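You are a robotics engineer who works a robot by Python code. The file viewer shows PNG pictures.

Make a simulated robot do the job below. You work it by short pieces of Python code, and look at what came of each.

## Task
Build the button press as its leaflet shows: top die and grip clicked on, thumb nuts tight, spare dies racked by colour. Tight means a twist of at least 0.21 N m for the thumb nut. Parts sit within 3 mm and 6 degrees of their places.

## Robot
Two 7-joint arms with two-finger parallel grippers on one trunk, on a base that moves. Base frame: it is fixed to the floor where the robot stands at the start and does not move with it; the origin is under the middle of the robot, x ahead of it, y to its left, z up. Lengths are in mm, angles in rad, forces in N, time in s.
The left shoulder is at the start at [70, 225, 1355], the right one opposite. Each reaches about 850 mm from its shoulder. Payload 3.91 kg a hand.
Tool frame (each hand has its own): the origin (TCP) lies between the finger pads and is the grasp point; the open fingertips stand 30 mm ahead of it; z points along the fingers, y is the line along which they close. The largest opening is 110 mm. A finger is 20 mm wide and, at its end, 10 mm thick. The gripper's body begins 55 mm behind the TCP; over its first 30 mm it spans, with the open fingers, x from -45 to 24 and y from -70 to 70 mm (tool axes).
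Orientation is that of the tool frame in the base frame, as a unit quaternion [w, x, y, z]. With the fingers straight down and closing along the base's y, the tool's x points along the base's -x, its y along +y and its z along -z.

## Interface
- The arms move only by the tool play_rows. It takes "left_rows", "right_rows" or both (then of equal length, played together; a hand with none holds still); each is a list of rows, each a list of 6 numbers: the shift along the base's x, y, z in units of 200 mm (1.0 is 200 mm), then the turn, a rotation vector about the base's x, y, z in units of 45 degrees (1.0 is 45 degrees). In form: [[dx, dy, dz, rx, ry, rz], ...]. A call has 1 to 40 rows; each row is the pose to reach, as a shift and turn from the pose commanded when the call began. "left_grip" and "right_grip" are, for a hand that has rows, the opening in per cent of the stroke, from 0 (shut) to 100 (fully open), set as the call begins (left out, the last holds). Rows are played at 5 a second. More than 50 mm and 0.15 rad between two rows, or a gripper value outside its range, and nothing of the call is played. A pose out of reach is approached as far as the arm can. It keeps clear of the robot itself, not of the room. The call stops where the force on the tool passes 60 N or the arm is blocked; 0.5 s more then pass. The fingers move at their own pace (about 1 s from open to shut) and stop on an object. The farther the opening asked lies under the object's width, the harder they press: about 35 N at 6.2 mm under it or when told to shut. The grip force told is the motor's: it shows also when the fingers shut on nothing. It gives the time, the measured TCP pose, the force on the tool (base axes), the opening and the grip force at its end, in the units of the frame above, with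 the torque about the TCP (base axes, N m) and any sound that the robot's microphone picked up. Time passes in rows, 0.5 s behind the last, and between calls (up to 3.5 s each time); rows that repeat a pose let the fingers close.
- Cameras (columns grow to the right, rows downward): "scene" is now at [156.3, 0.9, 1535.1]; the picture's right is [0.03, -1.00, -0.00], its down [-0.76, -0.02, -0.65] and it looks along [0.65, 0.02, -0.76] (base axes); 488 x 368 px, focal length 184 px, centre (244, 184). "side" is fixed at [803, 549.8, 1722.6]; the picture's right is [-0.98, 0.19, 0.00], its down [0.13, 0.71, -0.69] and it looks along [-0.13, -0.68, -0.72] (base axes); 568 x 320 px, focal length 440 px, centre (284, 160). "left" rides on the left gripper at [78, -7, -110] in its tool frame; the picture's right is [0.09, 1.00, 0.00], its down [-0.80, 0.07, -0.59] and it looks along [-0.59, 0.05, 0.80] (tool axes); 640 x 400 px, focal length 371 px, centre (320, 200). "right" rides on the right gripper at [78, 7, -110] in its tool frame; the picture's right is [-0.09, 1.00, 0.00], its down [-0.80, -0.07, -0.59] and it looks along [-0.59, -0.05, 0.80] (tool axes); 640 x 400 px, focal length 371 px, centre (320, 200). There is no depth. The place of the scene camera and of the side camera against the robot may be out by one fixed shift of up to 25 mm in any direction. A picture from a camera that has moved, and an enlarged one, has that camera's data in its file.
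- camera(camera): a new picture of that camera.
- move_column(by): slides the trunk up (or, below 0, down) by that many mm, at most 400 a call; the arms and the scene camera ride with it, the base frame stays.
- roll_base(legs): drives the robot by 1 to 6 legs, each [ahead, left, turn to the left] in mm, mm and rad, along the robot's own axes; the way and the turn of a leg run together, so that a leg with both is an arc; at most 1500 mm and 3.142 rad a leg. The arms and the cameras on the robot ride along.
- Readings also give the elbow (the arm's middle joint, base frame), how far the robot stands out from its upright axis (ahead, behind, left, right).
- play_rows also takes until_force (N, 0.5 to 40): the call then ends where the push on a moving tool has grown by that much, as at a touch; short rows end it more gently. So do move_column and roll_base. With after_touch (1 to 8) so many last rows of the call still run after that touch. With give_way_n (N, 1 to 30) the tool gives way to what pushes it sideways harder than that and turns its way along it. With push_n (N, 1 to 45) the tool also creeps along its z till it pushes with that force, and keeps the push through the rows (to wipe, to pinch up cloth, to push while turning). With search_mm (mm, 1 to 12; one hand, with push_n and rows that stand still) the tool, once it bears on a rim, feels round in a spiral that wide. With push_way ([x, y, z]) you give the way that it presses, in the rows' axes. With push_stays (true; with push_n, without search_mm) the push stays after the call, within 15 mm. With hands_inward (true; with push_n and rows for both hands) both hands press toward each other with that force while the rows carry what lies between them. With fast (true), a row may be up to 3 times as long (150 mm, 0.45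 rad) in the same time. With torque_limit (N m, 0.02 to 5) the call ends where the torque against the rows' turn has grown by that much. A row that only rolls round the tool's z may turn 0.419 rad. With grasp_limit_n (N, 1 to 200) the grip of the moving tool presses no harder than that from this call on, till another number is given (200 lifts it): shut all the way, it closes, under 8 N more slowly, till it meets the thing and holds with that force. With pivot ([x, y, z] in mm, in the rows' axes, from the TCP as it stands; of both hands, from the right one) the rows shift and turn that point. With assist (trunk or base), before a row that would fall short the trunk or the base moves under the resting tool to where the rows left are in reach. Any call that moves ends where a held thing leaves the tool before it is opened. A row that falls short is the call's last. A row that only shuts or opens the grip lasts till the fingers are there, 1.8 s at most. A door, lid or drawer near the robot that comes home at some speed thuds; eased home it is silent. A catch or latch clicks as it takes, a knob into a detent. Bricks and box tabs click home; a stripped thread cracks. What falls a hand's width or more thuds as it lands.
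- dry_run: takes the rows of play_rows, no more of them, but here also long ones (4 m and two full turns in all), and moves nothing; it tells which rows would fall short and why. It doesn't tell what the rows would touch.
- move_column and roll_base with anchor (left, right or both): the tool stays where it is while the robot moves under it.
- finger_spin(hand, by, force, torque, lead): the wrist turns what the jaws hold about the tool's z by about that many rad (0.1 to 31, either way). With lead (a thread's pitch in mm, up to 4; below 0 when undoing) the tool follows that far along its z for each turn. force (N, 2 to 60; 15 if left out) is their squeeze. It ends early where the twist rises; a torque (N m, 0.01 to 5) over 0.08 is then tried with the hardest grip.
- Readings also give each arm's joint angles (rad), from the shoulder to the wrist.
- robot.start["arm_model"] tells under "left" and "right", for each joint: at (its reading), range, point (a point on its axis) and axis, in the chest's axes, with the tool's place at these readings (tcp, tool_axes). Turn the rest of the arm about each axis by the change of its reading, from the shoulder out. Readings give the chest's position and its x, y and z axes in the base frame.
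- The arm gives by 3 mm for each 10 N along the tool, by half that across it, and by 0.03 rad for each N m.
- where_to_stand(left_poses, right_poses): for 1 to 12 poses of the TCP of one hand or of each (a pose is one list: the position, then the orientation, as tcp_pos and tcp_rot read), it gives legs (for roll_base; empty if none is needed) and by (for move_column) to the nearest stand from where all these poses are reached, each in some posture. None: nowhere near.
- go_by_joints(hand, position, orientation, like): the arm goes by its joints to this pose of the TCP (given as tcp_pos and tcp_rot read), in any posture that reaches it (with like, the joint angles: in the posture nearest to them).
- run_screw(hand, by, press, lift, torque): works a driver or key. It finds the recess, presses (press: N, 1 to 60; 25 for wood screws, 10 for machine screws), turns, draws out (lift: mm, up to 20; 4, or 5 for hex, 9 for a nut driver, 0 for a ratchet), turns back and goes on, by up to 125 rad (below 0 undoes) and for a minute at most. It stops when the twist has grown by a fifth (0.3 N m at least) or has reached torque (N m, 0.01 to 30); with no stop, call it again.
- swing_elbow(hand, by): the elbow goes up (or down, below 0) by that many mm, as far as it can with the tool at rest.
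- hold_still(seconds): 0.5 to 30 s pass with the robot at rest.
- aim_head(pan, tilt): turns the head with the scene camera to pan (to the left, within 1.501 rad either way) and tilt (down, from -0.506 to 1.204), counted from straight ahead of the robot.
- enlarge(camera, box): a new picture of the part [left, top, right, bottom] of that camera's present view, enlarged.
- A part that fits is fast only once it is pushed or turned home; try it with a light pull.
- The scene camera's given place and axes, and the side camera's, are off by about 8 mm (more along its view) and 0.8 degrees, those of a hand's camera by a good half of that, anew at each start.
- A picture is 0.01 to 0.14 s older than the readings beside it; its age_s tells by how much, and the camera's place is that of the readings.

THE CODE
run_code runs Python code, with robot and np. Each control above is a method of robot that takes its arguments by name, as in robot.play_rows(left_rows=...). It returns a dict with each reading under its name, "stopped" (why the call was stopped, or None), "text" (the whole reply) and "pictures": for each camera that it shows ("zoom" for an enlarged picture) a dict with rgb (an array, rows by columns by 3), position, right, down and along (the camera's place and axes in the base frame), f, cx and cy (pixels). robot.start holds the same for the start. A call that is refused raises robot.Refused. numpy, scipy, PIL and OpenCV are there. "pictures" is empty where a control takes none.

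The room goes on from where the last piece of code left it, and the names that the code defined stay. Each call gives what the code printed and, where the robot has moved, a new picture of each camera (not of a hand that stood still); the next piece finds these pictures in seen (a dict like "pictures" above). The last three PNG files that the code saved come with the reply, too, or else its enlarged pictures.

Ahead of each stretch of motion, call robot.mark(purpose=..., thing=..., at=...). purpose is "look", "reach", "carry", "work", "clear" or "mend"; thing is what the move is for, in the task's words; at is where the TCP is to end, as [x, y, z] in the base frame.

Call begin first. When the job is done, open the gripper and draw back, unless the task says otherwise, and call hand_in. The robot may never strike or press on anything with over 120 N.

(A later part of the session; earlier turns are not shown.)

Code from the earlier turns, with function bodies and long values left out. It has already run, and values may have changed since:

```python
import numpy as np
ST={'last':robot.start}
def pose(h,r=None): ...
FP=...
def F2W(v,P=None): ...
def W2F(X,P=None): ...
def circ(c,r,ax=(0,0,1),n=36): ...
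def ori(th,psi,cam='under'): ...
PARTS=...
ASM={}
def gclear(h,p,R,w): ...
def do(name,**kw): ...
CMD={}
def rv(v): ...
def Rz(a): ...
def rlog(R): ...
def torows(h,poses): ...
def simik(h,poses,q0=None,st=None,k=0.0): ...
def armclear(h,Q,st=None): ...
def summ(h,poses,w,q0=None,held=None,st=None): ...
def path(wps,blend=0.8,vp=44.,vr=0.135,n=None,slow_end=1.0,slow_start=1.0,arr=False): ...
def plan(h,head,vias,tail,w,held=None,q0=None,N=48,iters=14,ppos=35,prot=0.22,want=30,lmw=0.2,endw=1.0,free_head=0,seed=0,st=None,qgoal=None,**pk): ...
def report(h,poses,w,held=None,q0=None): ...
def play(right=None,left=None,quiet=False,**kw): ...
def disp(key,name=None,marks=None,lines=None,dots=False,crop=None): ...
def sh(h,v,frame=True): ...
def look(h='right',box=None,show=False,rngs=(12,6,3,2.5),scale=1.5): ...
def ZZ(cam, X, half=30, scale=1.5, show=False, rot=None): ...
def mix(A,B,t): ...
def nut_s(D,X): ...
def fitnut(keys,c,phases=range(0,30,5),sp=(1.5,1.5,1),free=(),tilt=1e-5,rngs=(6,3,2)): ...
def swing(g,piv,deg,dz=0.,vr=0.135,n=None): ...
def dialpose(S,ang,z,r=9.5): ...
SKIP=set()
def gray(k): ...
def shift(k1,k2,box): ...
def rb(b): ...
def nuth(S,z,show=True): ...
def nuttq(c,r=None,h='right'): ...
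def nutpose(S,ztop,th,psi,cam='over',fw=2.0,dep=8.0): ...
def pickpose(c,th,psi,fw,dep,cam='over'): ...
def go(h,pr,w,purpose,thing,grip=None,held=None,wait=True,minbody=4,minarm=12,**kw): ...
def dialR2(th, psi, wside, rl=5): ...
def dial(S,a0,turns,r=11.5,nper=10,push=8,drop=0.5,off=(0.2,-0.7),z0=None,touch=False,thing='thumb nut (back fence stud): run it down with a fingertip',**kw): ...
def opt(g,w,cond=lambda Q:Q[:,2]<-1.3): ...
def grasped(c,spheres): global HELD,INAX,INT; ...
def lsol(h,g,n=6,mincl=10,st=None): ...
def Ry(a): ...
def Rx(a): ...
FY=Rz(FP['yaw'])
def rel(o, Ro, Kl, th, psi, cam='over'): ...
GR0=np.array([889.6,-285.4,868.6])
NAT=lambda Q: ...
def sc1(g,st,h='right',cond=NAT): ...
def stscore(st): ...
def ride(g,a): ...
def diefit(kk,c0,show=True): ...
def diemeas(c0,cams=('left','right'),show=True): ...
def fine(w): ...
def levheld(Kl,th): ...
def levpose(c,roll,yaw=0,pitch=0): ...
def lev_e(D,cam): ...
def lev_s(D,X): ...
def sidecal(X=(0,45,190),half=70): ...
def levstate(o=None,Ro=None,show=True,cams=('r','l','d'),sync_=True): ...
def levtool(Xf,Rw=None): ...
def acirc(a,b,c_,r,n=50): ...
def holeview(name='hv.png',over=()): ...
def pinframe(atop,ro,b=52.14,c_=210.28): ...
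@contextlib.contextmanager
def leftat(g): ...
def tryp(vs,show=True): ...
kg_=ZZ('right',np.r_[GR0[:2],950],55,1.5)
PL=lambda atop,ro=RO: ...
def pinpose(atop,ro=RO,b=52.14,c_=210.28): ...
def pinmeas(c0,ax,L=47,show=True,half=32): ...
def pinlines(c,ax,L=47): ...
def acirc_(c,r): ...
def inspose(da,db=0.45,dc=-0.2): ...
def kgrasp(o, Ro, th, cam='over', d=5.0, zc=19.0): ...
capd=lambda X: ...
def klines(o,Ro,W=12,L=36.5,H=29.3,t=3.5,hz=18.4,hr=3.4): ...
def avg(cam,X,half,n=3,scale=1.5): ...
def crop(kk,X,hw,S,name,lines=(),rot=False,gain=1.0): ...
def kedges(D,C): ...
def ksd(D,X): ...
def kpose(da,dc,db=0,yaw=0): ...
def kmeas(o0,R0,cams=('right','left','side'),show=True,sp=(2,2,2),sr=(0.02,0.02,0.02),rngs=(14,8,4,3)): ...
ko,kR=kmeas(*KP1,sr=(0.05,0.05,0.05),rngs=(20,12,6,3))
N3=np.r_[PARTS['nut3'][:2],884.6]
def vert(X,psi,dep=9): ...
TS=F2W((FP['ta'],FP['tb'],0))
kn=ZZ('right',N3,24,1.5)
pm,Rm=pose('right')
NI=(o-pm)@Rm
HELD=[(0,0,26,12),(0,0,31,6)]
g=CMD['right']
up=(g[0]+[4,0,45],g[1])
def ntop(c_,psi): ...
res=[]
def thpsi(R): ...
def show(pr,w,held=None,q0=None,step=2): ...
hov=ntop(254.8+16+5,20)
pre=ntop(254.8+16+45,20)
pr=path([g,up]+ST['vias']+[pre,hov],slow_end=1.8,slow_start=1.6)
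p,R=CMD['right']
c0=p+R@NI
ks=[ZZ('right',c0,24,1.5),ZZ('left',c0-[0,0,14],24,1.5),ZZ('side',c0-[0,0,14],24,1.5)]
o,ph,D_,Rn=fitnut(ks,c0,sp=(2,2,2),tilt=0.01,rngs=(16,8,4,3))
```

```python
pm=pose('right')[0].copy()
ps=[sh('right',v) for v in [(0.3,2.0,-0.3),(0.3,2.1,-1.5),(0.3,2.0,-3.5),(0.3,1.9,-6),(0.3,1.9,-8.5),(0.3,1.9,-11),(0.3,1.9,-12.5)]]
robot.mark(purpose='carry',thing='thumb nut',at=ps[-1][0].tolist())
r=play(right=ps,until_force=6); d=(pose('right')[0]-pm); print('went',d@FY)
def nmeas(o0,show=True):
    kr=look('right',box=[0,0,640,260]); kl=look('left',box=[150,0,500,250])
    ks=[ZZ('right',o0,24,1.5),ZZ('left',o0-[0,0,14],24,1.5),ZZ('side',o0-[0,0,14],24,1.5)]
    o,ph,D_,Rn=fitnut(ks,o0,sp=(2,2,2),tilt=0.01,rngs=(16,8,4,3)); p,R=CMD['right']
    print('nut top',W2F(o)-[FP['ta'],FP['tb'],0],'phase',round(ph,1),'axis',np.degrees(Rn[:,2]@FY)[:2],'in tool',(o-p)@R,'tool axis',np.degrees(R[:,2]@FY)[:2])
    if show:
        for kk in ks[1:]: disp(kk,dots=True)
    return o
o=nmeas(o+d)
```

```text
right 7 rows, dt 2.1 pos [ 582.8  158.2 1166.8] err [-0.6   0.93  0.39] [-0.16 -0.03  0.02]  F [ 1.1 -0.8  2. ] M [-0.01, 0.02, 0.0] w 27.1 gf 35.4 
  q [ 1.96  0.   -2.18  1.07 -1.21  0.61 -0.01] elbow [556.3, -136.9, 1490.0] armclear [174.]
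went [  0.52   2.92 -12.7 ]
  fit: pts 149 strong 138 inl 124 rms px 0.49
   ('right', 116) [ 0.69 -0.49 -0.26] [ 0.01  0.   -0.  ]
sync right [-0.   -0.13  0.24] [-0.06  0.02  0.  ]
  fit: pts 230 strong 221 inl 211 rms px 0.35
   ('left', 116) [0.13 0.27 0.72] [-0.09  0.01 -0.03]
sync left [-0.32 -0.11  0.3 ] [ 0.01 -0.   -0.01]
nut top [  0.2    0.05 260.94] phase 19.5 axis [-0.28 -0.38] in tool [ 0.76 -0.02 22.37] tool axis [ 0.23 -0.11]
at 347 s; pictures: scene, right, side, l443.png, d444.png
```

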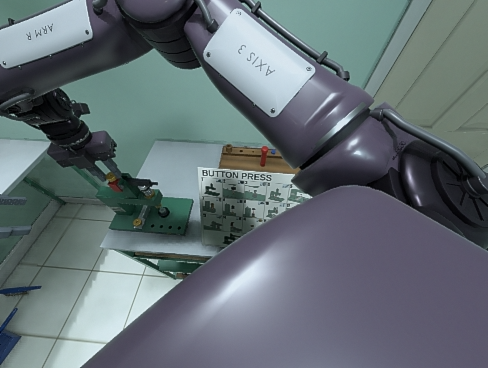

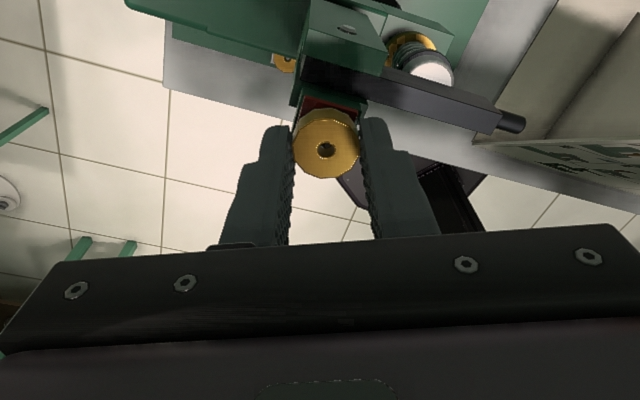

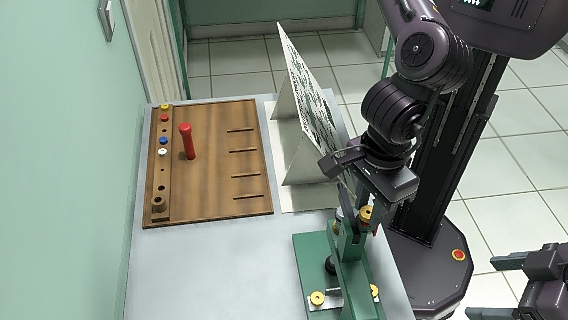

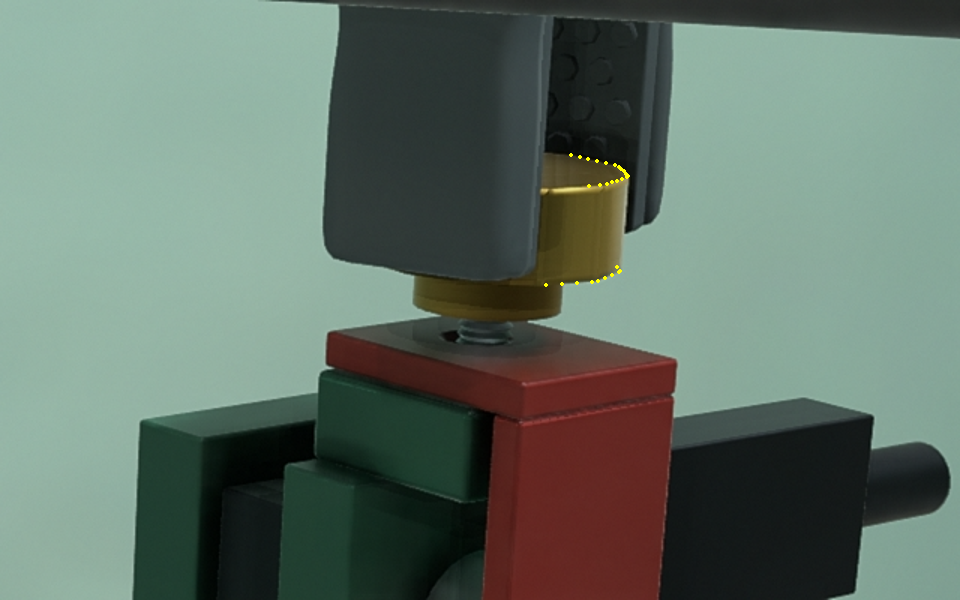

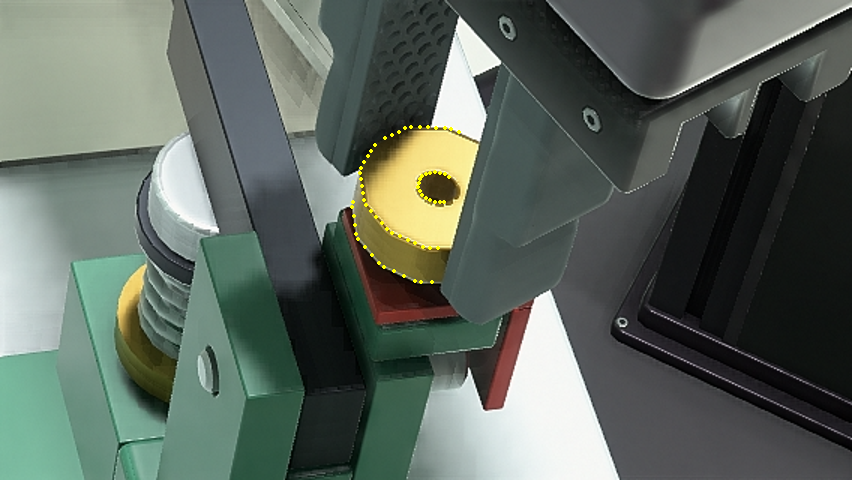

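```python
robot.mark(purpose='work',thing='thumb nut',at=(CMD['right'][0]-[0,0,3.3]).tolist())
t0=ST['last']['t']
r=do('finger_spin',hand='right',by=26,force=15,torque=0.32,lead=1)
print(r['text']); print(r['t']-t0)
CMD['right']=pose('right')
```

```text
t: 406.9
left_tcp_pos: [447.5, 322.7, 1158.9]
left_tcp_rot: [0.3, 0.381, 0.865, -0.132]
left_ft_force: [-0.3, -0.5, 0.2]
left_mean force: [-0.04, 0.16, -0.08]
left_moment: [0.03, 0.01, -0.02]
left_gripper_width: 88.1
left_gripper_force: 0.1
left_joint angles: [1.869, 0.552, -2.271, 1.101, -0.656, 1.016, 0.82]
left_elbow: [104.1, 226.7, 1454.0]
right_tcp_pos: [583.5, 159.9, 1165.5]
right_tcp_rot: [-0.001, -0.34, 0.94, -0.006]
right_ft_force: [0.4, -0.1, 0.0]
right_mean force: [-0.22, -0.22, -0.25]
right_moment: [0.01, 0.01, 0.02]
right_gripper_width: 42.5
right_gripper_force: 0.1
right_joint angles: [1.787, 0.03, -1.869, 0.92, -1.48, 0.346, 2.595]
right_elbow: [567.4, -131.5, 1446.9]
trunk travel left (down, up): [-885.0, 55.0]
robot x, y, heading: [165.3, -263.8, 0.849]
stands out: [695.0, 265.0, 449.0, 291.0]
chest position: [169.7, -257.9, 1388.3]
chest axes: [[0.6607, 0.7506, -0.0055], [-0.7506, 0.6607, -0.0012], [0.0027, 0.0049, 1.0]]
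head pan, tilt: [-0.798, 0.951]
fingers rolled: 18.5
strokes: 7
60.39999999999998
at 407 s; pictures: scene, right, side
```

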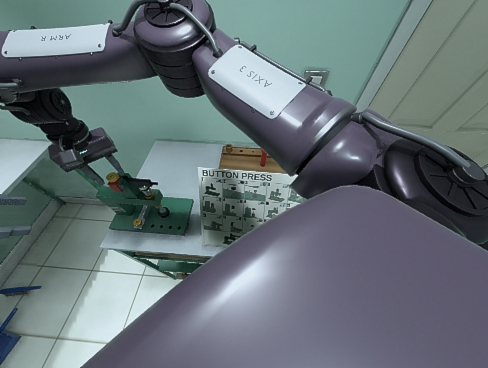

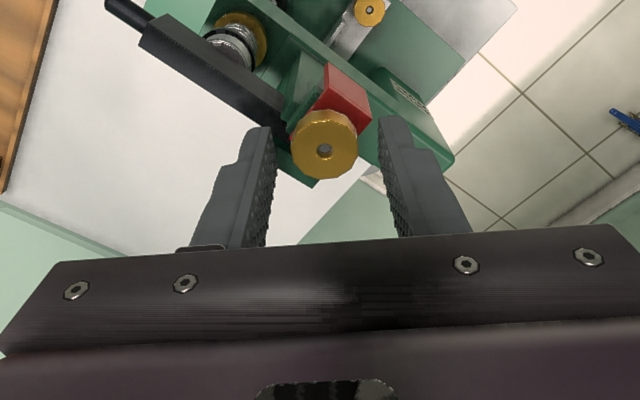

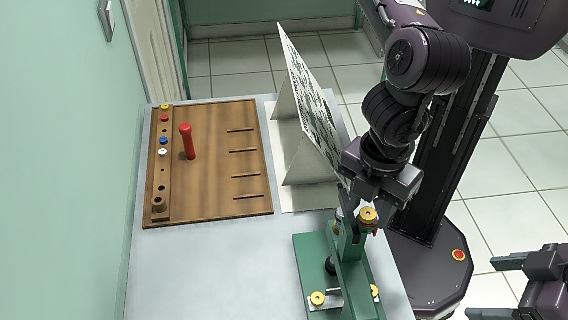

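```python
o=nmeas(o-[0,0,3]); ASM['nutT']=(FP['ta'],FP['tb'],13.9,247.8,258); SKIP.update(['keeper','keeper2'])
ko,kR=kmeas(ko,kR,cams=('right','left'),show=False); SKIP.clear()
```

```text
fit: pts 86 strong 68 inl 59 rms px 0.37
   ('right', 117) [-0.98 -0.3  -0.02] [-0.   -0.1  -0.02]
sync right [ 0.19 -1.91 -0.95] [-0.1  -0.05 -0.01]
  fit: pts 228 strong 212 inl 202 rms px 0.36
   ('left', 117) [0.13 0.17 0.69] [-0.1   0.01 -0.04]
sync left [-0.04  0.38 -0.2 ] [-0.02 -0.01  0.  ]
nut top [  0.28  -0.07 257.94] phase 12.2 axis [-0.04 -0.37] in tool [-0.15 -0.54 23.24] tool axis [ 0.2  -0.78]
  fit: pts 190 strong 181 inl 136 rms px 0.53
hole underside - stud [-0.34  0.62  0.78] rot (a,b,c) deg [ 0.06 -0.25 -0.3 ]
at 407 s; pictures: l448.png, d449.png
```

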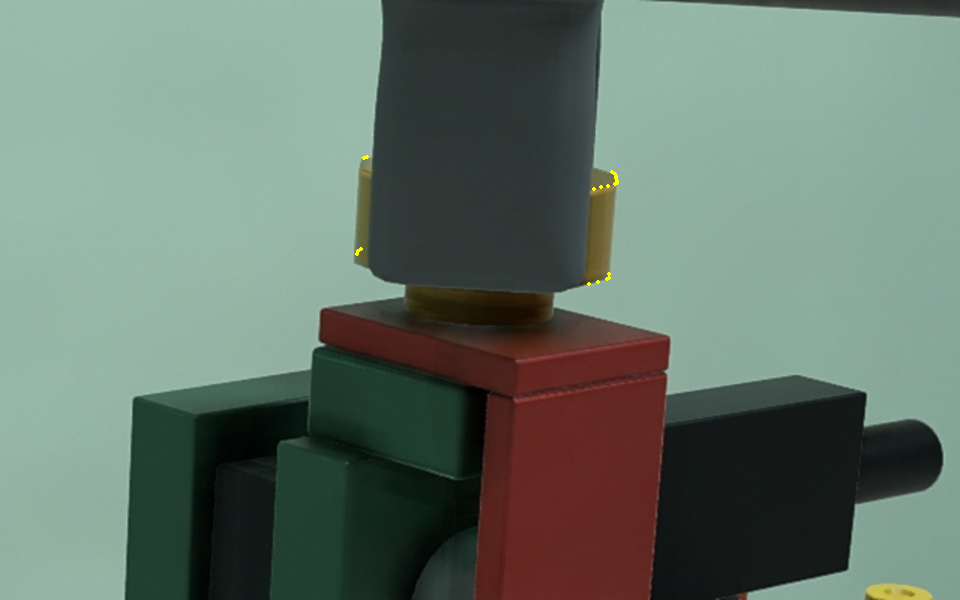

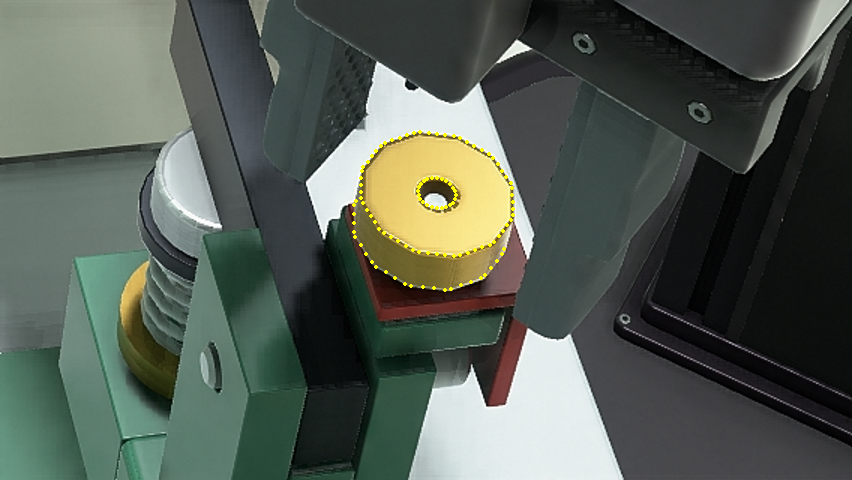

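```python
p,R=CMD['right']; psi0=np.degrees(np.arctan2(R[1,0],R[0,0])); dpsi=(12.2-psi0); print(psi0,dpsi)
u=np.cumsum([0.5,0.9,1,1,1,1,1,0.9,0.5]); u=u/u[-1]
ps=[(p,R@rv([0,0,-np.radians(dpsi)*t])) for t in u]
Rt=ori(0.0,12.2,'over'); tgt=(np.r_[TS[:2],0]+[0,0,F2W((0,0,257.9))[2]+20.0],Rt); print((tgt[0]-p),np.degrees(rlog(Rt@ps[-1][1].T)))
ps.append(tgt); print(summ('right',ps,42))
print(robot.dry_run(right_rows=torows('right',ps))['text'])
robot.mark(purpose='work',thing='thumb nut',at=tgt[0].tolist())
r=play(right=ps)
o=nmeas(o,show=False)
```

```text
-140.24483816393783 152.44483816393782
[ 0.25 -0.56 -3.27] [ 0.78  0.18 -0.  ]
{'n': 10, 'err': 0.0, 'arm': 162, 'at': 9, 'lm': 0.0, 'j': 5, 'lat': 0, 'dq': 0.31, 'qend': array([ 2.02, -0.05, -2.37,  1.1 , -1.  ,  0.76,  0.26]), 'el': array([ 539., -134., 1505.])}
every row is in reach
right 10 rows, dt 2.5 pos [ 583.6  156.8 1162.3] err [-0.34 -0.63  1.02] [-0.34 -0.04  0.32]  F [-1.1 -1.3  0.1] M [0.01, 0.01, -0.02] w 42.5 gf 0.1 
  q [ 1.98 -0.01 -2.25  1.1  -1.13  0.67  0.18] elbow [552.7, -138.5, 1495.9] armclear [166.]
  fit: pts 121 strong 121 inl 116 rms px 0.47
   ('right', 118) [ 0.09 -0.52 -0.17] [ 0.02  0.02 -0.02]
sync right [ 0.79 -1.73  0.73] [-0.32 -0.05  0.3 ]
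  fit: pts 227 strong 217 inl 207 rms px 0.32
   ('left', 118) [0.15 0.28 0.7 ] [-0.08  0.02 -0.04]
sync left [ 0.35 -0.33  0.1 ] [0.02 0.02 0.01]
nut top [  0.29  -0.13 257.92] phase 11.7 axis [-0.2  -0.01] in tool [-0.09 -1.85 20.8 ] tool axis [ 0.07 -0.37]
at 409 s; pictures: scene, right, side, 936_zoom.png, 938_zoom.png, 940_zoom.png
```

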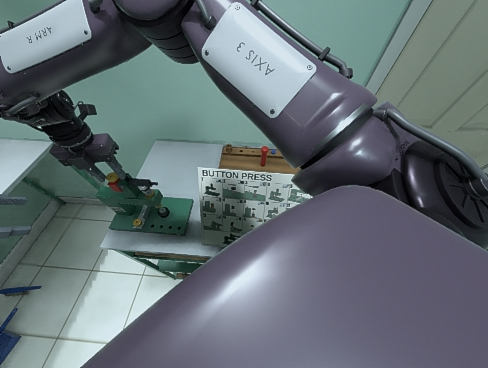

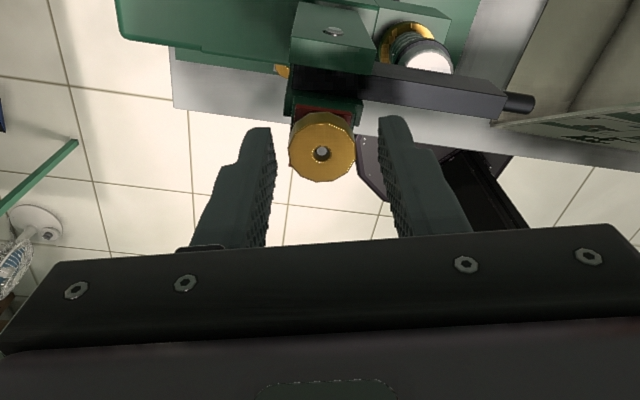

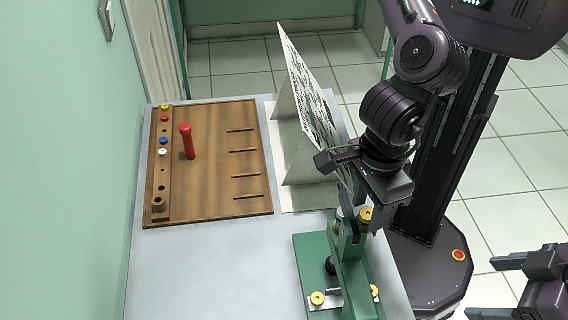

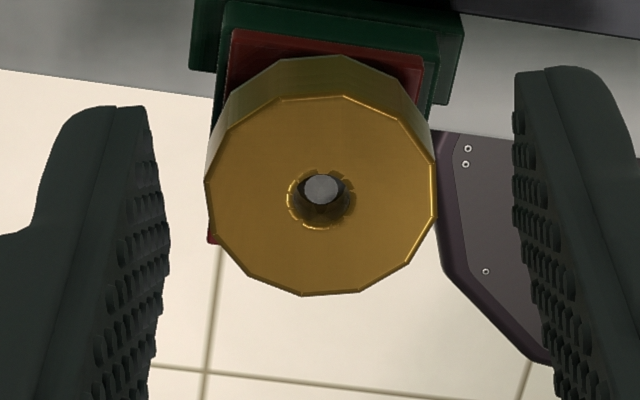

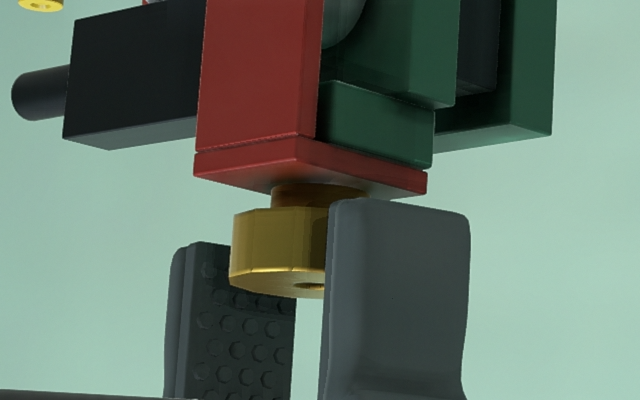

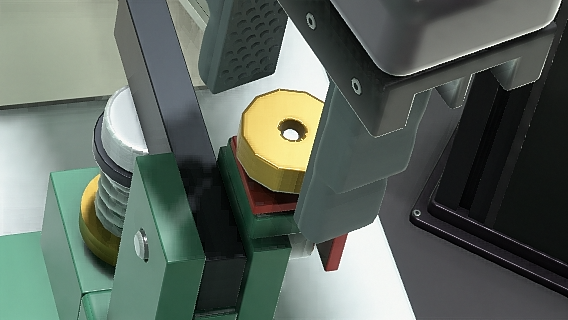

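```python
p,R=CMD['right']; g=(p+R@[0,-1.4,0.3],R)
r=play(right=[g],right_grip=0); CMD['right']=g
F0=np.array(r['right_ft_force']); print('tq',nuttq(o))
piv=g[0].copy(); ps=swing(g,piv,-135,dz=-0.3,vr=0.085); print(len(ps),summ('right',ps,27))
r=play(right=ps,torque_limit=0.28)
print('turned',np.degrees(rlog(pose('right')[1]@R.T)),'tq',nuttq(o))
```

```text
right 1 rows, dt 1.1 pos [ 583.4  159.  1162.7] err [-0.99  2.    0.9 ] [-0.19 -0.12 -0.03]  F [ 2.4 -0.4  0.9] M [-0.08, -0.02, 0.01] w 26.1 gf 35.3 
  q [ 1.98 -0.02 -2.26  1.09 -1.13  0.67  0.17] elbow [548.0, -135.7, 1500.6] armclear [165.]
tq 0.010632921093239453
29 {'n': 29, 'err': 0.0, 'arm': 162, 'at': 28, 'lm': 0.0, 'j': 5, 'lat': 25, 'dq': 0.08, 'qend': array([ 1.77,  0.04, -1.88,  0.9 , -1.46,  0.35,  2.27]), 'el': array([ 568., -132., 1443.])}
right 29 rows, dt 6.2 pos [ 583.5  159.  1162.4] err [-0.89  2.    0.9 ] [-0.29  0.05 -0.16] loaded F [ 2.  -2.5  2.5] M [-0.02, -0.03, 0.03] w 25.2 gf 35.4 
  q [ 1.9   0.02 -2.1   1.03 -1.28  0.55  2.43] elbow [563.2, -137.0, 1479.5] armclear [165.]
turned [  -0.2    -0.31 -135.16] tq 0.030163885298480634
at 417 s; pictures: scene, right, side
```

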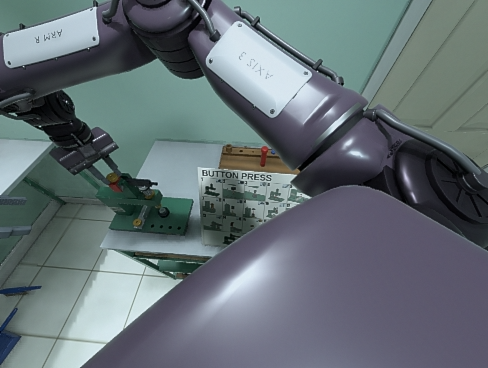

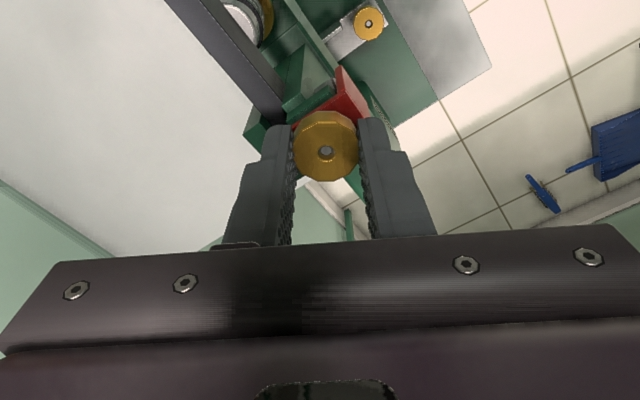

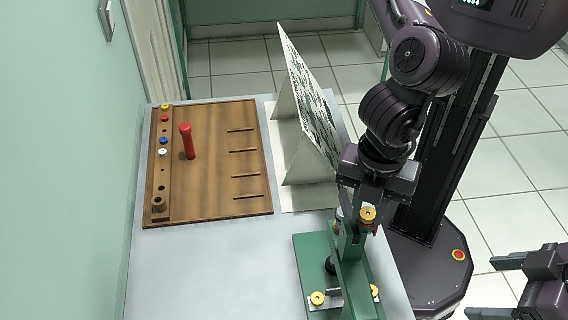

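```python
gC=CMD['right']; o=nmeas(o,show=False); CMD['right']=gC
X=F2W((FP['ta'],FP['tb'],243)); ka=avg('left',X,12,n=4)
crop(ka,X,95,5,'gap.png',[circ(F2W((FP['ta'],FP['tb'],241.8)),8)],True,1.8)
```

```text
fit: pts 56 strong 55 inl 50 rms px 0.38
   ('right', 120) [-0.74  0.    0.69] [-0.02 -0.09 -0.04]
sync right [ 0.2   0.65 -0.1 ] [-0.27 -0.13 -0.21]
  fit: pts 226 strong 213 inl 207 rms px 0.36
   ('left', 120) [0.18 0.13 0.84] [-0.12  0.02 -0.03]
sync left [ 0.22 -0.32 -0.02] [ 0.01  0.03 -0.01]
nut top [  0.35  -0.04 257.45] phase 22.1 axis [-0.05  0.12] in tool [ 0.34  0.07 20.58] tool axis [-0.17 -0.05]
at 417 s; pictures: gap.png
```

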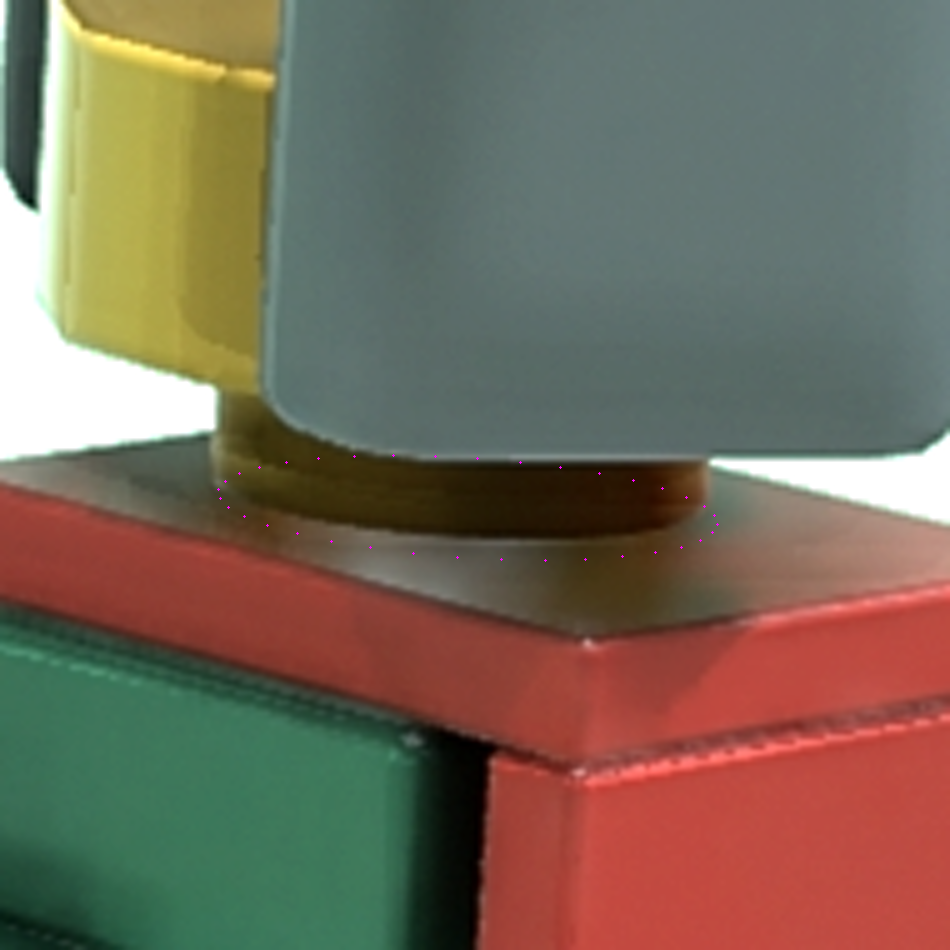

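```python
p,R=CMD['right']; Rm=pose('right')[1]; psi0=np.degrees(np.arctan2(Rm[1,0],Rm[0,0])); dpsi=(112.6-psi0); print(psi0,dpsi)
u=np.cumsum([0.4,0.8]+[1]*9+[0.8,0.4]); u=u/u[-1]
ps=[(p,R)]+[(p,R@rv([0,0,-np.radians(dpsi)*t])) for t in u]; print(np.radians(dpsi)*np.diff(u).max(),summ('right',ps,36))
t=robot.dry_run(right_rows=torows('right',ps))['text']; print(t); assert 'every row' in t
robot.mark(purpose='work',thing='thumb nut',at=p.tolist())
r=play(right=ps,right_grip=34)
gC=CMD['right']; o=nmeas(o,show=False)
```

```text
-122.61385294672714 235.21385294672712
0.3601101912475576 {'n': 14, 'err': 0.0, 'arm': 162, 'at': 13, 'lm': 0.0, 'j': 3, 'lat': 7, 'dq': 0.36, 'qend': array([ 2.11, -0.1 , -2.56,  1.19, -0.7 ,  0.86, -1.28]), 'el': array([ 522., -135., 1528.])}
every row is in reach
right 14 rows, dt 3.7 pos [ 583.2  159.4 1160.6] err [-1.19  2.4  -0.9 ] [-0.03 -0.02 -0.33]  F [0.7 0.4 0. ] M [-0.01, 0.03, -0.02] w 37.4 gf 0.0 
  q [ 1.98 -0.01 -2.26  1.1  -1.11  0.67 -1.56] elbow [551.3, -139.0, 1500.3] armclear [165.]
  fit: pts 151 strong 151 inl 144 rms px 0.32
   ('right', 121) [0.33 0.63 0.02] [-0.06 -0.01 -0.02]
sync right [-0.45  1.05  0.04] [-0.18 -0.02 -0.23]
  fit: pts 230 strong 221 inl 214 rms px 0.35
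   ('left', 121) [0.14 0.6  0.62] [-0.11  0.02 -0.02]
sync left [-0.35  0.6  -0.14] [-0.02 -0.06 -0.  ]
nut top [  0.41  -0.11 257.38] phase 21.6 axis [ 0.06 -0.09] in tool [-1.16  0.21 20.69] tool axis [-0.28  0.03]
at 420 s; pictures: scene, right, side, 966_zoom.png, 968_zoom.png, 970_zoom.png
```

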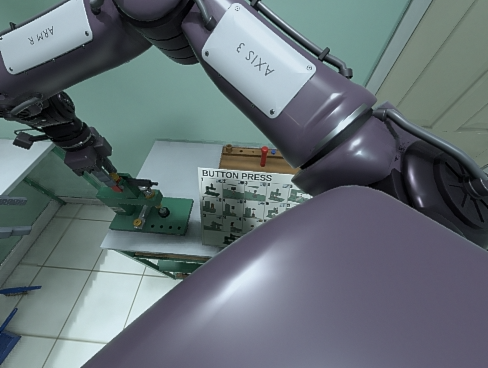

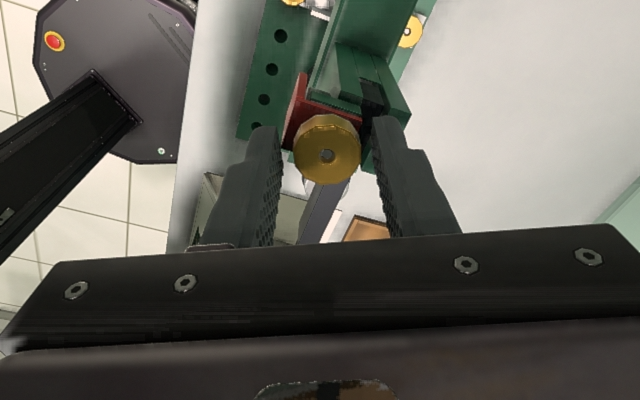

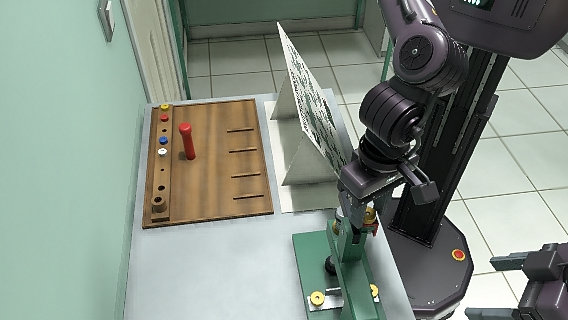

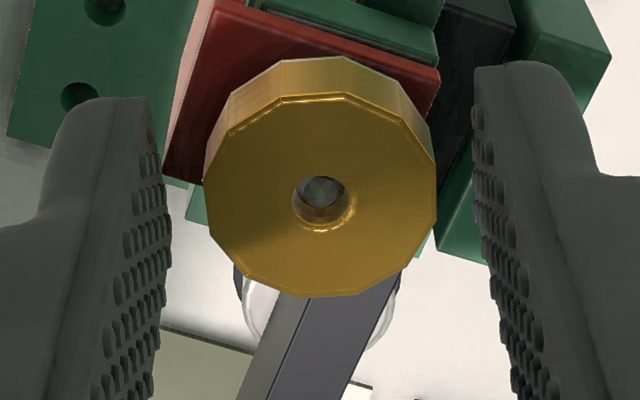

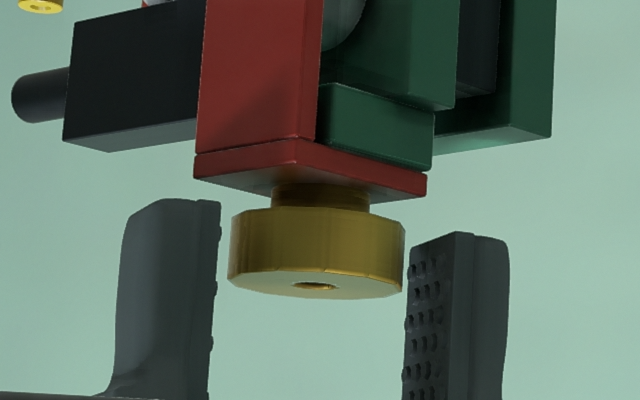

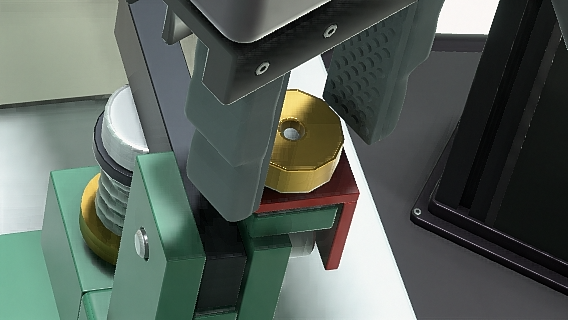

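```python
p,R=CMD['right']; g=(p+R@[-0.8,0.1,0],R)
r=play(right=[g],right_grip=0); CMD['right']=g
ps=swing(g,g[0].copy(),-240,dz=-0.6,n=40); print(len(ps),summ('right',ps,27))
r=play(right=ps,torque_limit=0.25)
Rm=pose('right')[1]; print('psi',np.degrees(np.arctan2(Rm[1,0],Rm[0,0])),'tq',nuttq(o))
```

```text
right 1 rows, dt 0.8 pos [ 583.4  160.  1160.8] err [-0.82  2.42 -0.65] [ 0.15  0.01 -0.05]  F [-1.  -0.4  0.5] M [-0.03, -0.01, 0.0] w 25.9 gf 35.5 
  q [ 1.98 -0.01 -2.26  1.11 -1.11  0.67 -1.56] elbow [551.3, -139.0, 1500.3] armclear [165.]
40 {'n': 40, 'err': 0.0, 'arm': 161, 'at': 39, 'lm': 0.0, 'j': 5, 'lat': 20, 'dq': 0.11, 'qend': array([ 1.78,  0.02, -1.9 ,  0.88, -1.46,  0.36,  2.35]), 'el': array([ 564., -129., 1444.])}
right 40 rows, dt 3.7 pos [ 583.4  159.7 1160.7] err [-0.82  2.12 -0.15] [ -0.08   0.39 158.96] reset F [-1.9 -2.9  0.2] M [0.25, 0.26, -0.13] w 25.2 gf 35.8 
  q [ 1.89  0.02 -2.08  1.03 -1.29  0.53 -0.27] elbow [563.0, -136.0, 1475.7] armclear [164.]
  >> stopped in row 15 (right hand): the torque grew by the amount asked; the commanded pose is now the measured one ['stopped in row 15 (right hand): the torque grew by the amount asked; the commanded pose is now the measured one']
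psi 31.434504880428527 tq -0.12270994032262779
at 425 s; pictures: scene, right, side
```

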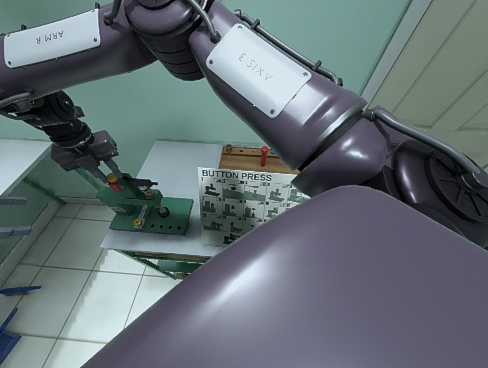

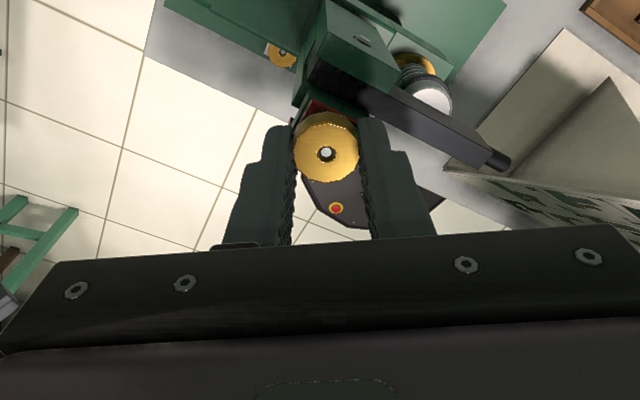

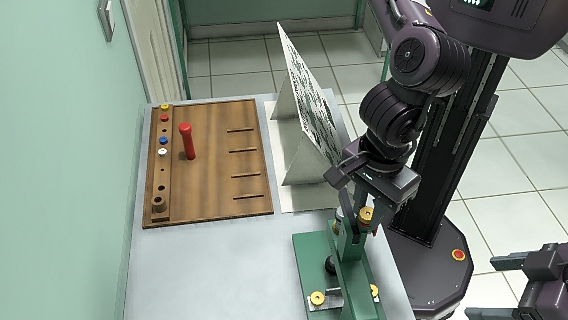

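```python
g=CMD['right']; gt=(g[0]+[-0.3,-0.4,0],rv(np.radians([0.25,0.25,0]))@g[1])
ps=[(gt[0],Rz(np.radians(-d))@gt[1]) for d in (1.5,3,4.5,4.5)]
r=play(right=ps); CMD['right']=ps[-1]
Rm=pose('right')[1]; print('psi',np.degrees(np.arctan2(Rm[1,0],Rm[0,0])),'tq',nuttq(o))
gC=CMD['right']; o=nmeas(o,show=False); SKIP.update(['keeper','keeper2']); ko,kR=kmeas(ko,kR,cams=('left','side'),sr=(0.01,0.01,0.08),rngs=(20,12,6,3)); SKIP.clear(); CMD['right']=gC
```

```text
right 4 rows, dt 1.0 pos [ 583.5  159.6 1160.7] err [0.4 0.3 0. ] [-0.04 -0.18  0.97]  F [ 2.1 -2.   1. ] M [0.05, 0.03, 0.37] w 25.2 gf 34.8 
  q [ 1.9   0.03 -2.1   1.04 -1.28  0.54 -0.2 ] elbow [561.3, -137.2, 1474.3] armclear [164.]
psi 27.905539267180668 tq 0.36831814023139203
  fit: pts 139 strong 136 inl 122 rms px 0.46
   ('right', 124) [ 1.25  0.04 -0.41] [ 0.    0.09 -0.07]
sync right [ 1.07 -1.96  0.3 ] [-0.11 -0.17  1.1 ]
  fit: pts 226 strong 216 inl 207 rms px 0.36
   ('left', 124) [-0.07  0.19  0.75] [-0.1  -0.   -0.03]
sync left [-0.04 -0.25  0.16] [ 0.    0.01 -0.01]
nut top [  0.14   0.05 257.47] phase 5.6 axis [-0.65 -0.21] in tool [-0.01 -0.1  20.15] tool axis [-0.07  0.16]
  fit: pts 159 strong 158 inl 104 rms px 0.49
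hole underside - stud [-0.34  0.7   0.58] rot (a,b,c) deg [ 0.17 -0.26 -0.27]
at 426 s; pictures: scene, right, side, l476.png, d477.png
```

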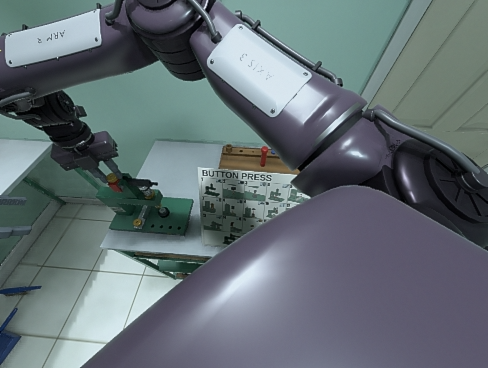

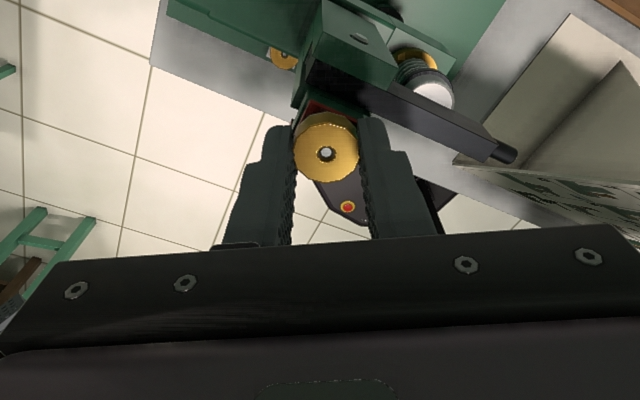

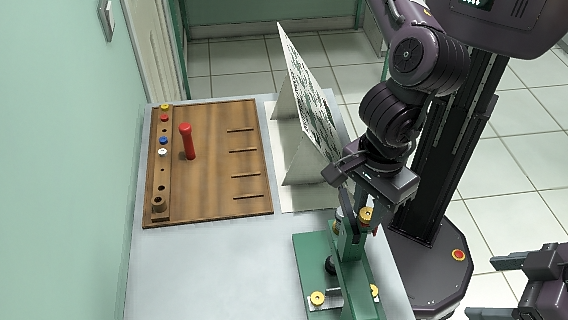

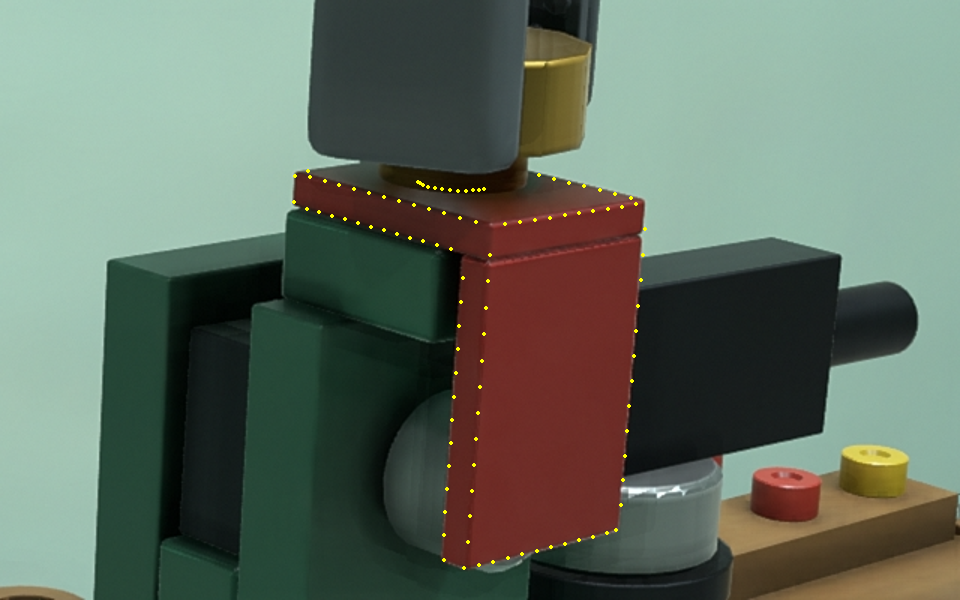

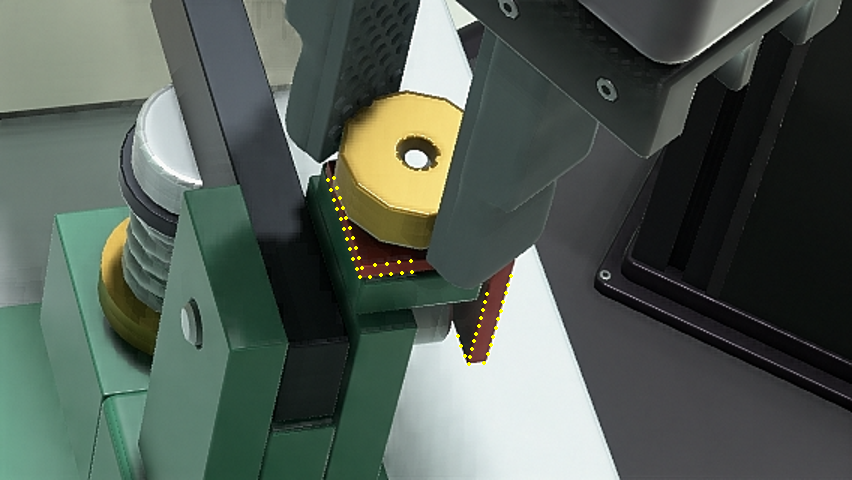

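```python
ASM['nutT']=(FP['ta'],FP['tb'],13.9,242,257.6)
sidecal(); kd=ZZ('side',np.r_[GR0[:2],925],62,2)
def glines(c,ax,L=107,hk=85):
    e1=np.cross(ax,[1,0,0.]) if abs(ax[0])<0.9 else np.cross(ax,[0,0,1.]); e1/=np.linalg.norm(e1); e2=np.cross(ax,e1); t=np.linspace(0,2*np.pi,60)[:,None]
    C=lambda d,r:c+d*ax+r*(np.cos(t)*e1+np.sin(t)*e2)
    return [C(0,12.5),C(hk,15.75),C(L-5,15.75),C(L,10.5)]
print(GR0)
disp(kd,lines=glines(np.r_[GR0[:2],868.6],np.array([0,0,1.]))); disp(kg_,lines=glines(np.r_[GR0[:2],868.6],np.array([0,0,1.])))
ksn=ZZ('scene',np.r_[GR0[:2],925],62,2); disp(ksn)
```

```text
fit: pts 143 strong 131 inl 120 rms px 0.45
   ('side', 0) [ 0.62 -0.3  -0.34] [ 0.03 -0.04 -0.01]
[ 889.6 -285.4  868.6]
at 426 s; pictures: d479.png, r379.png, s480.png
```

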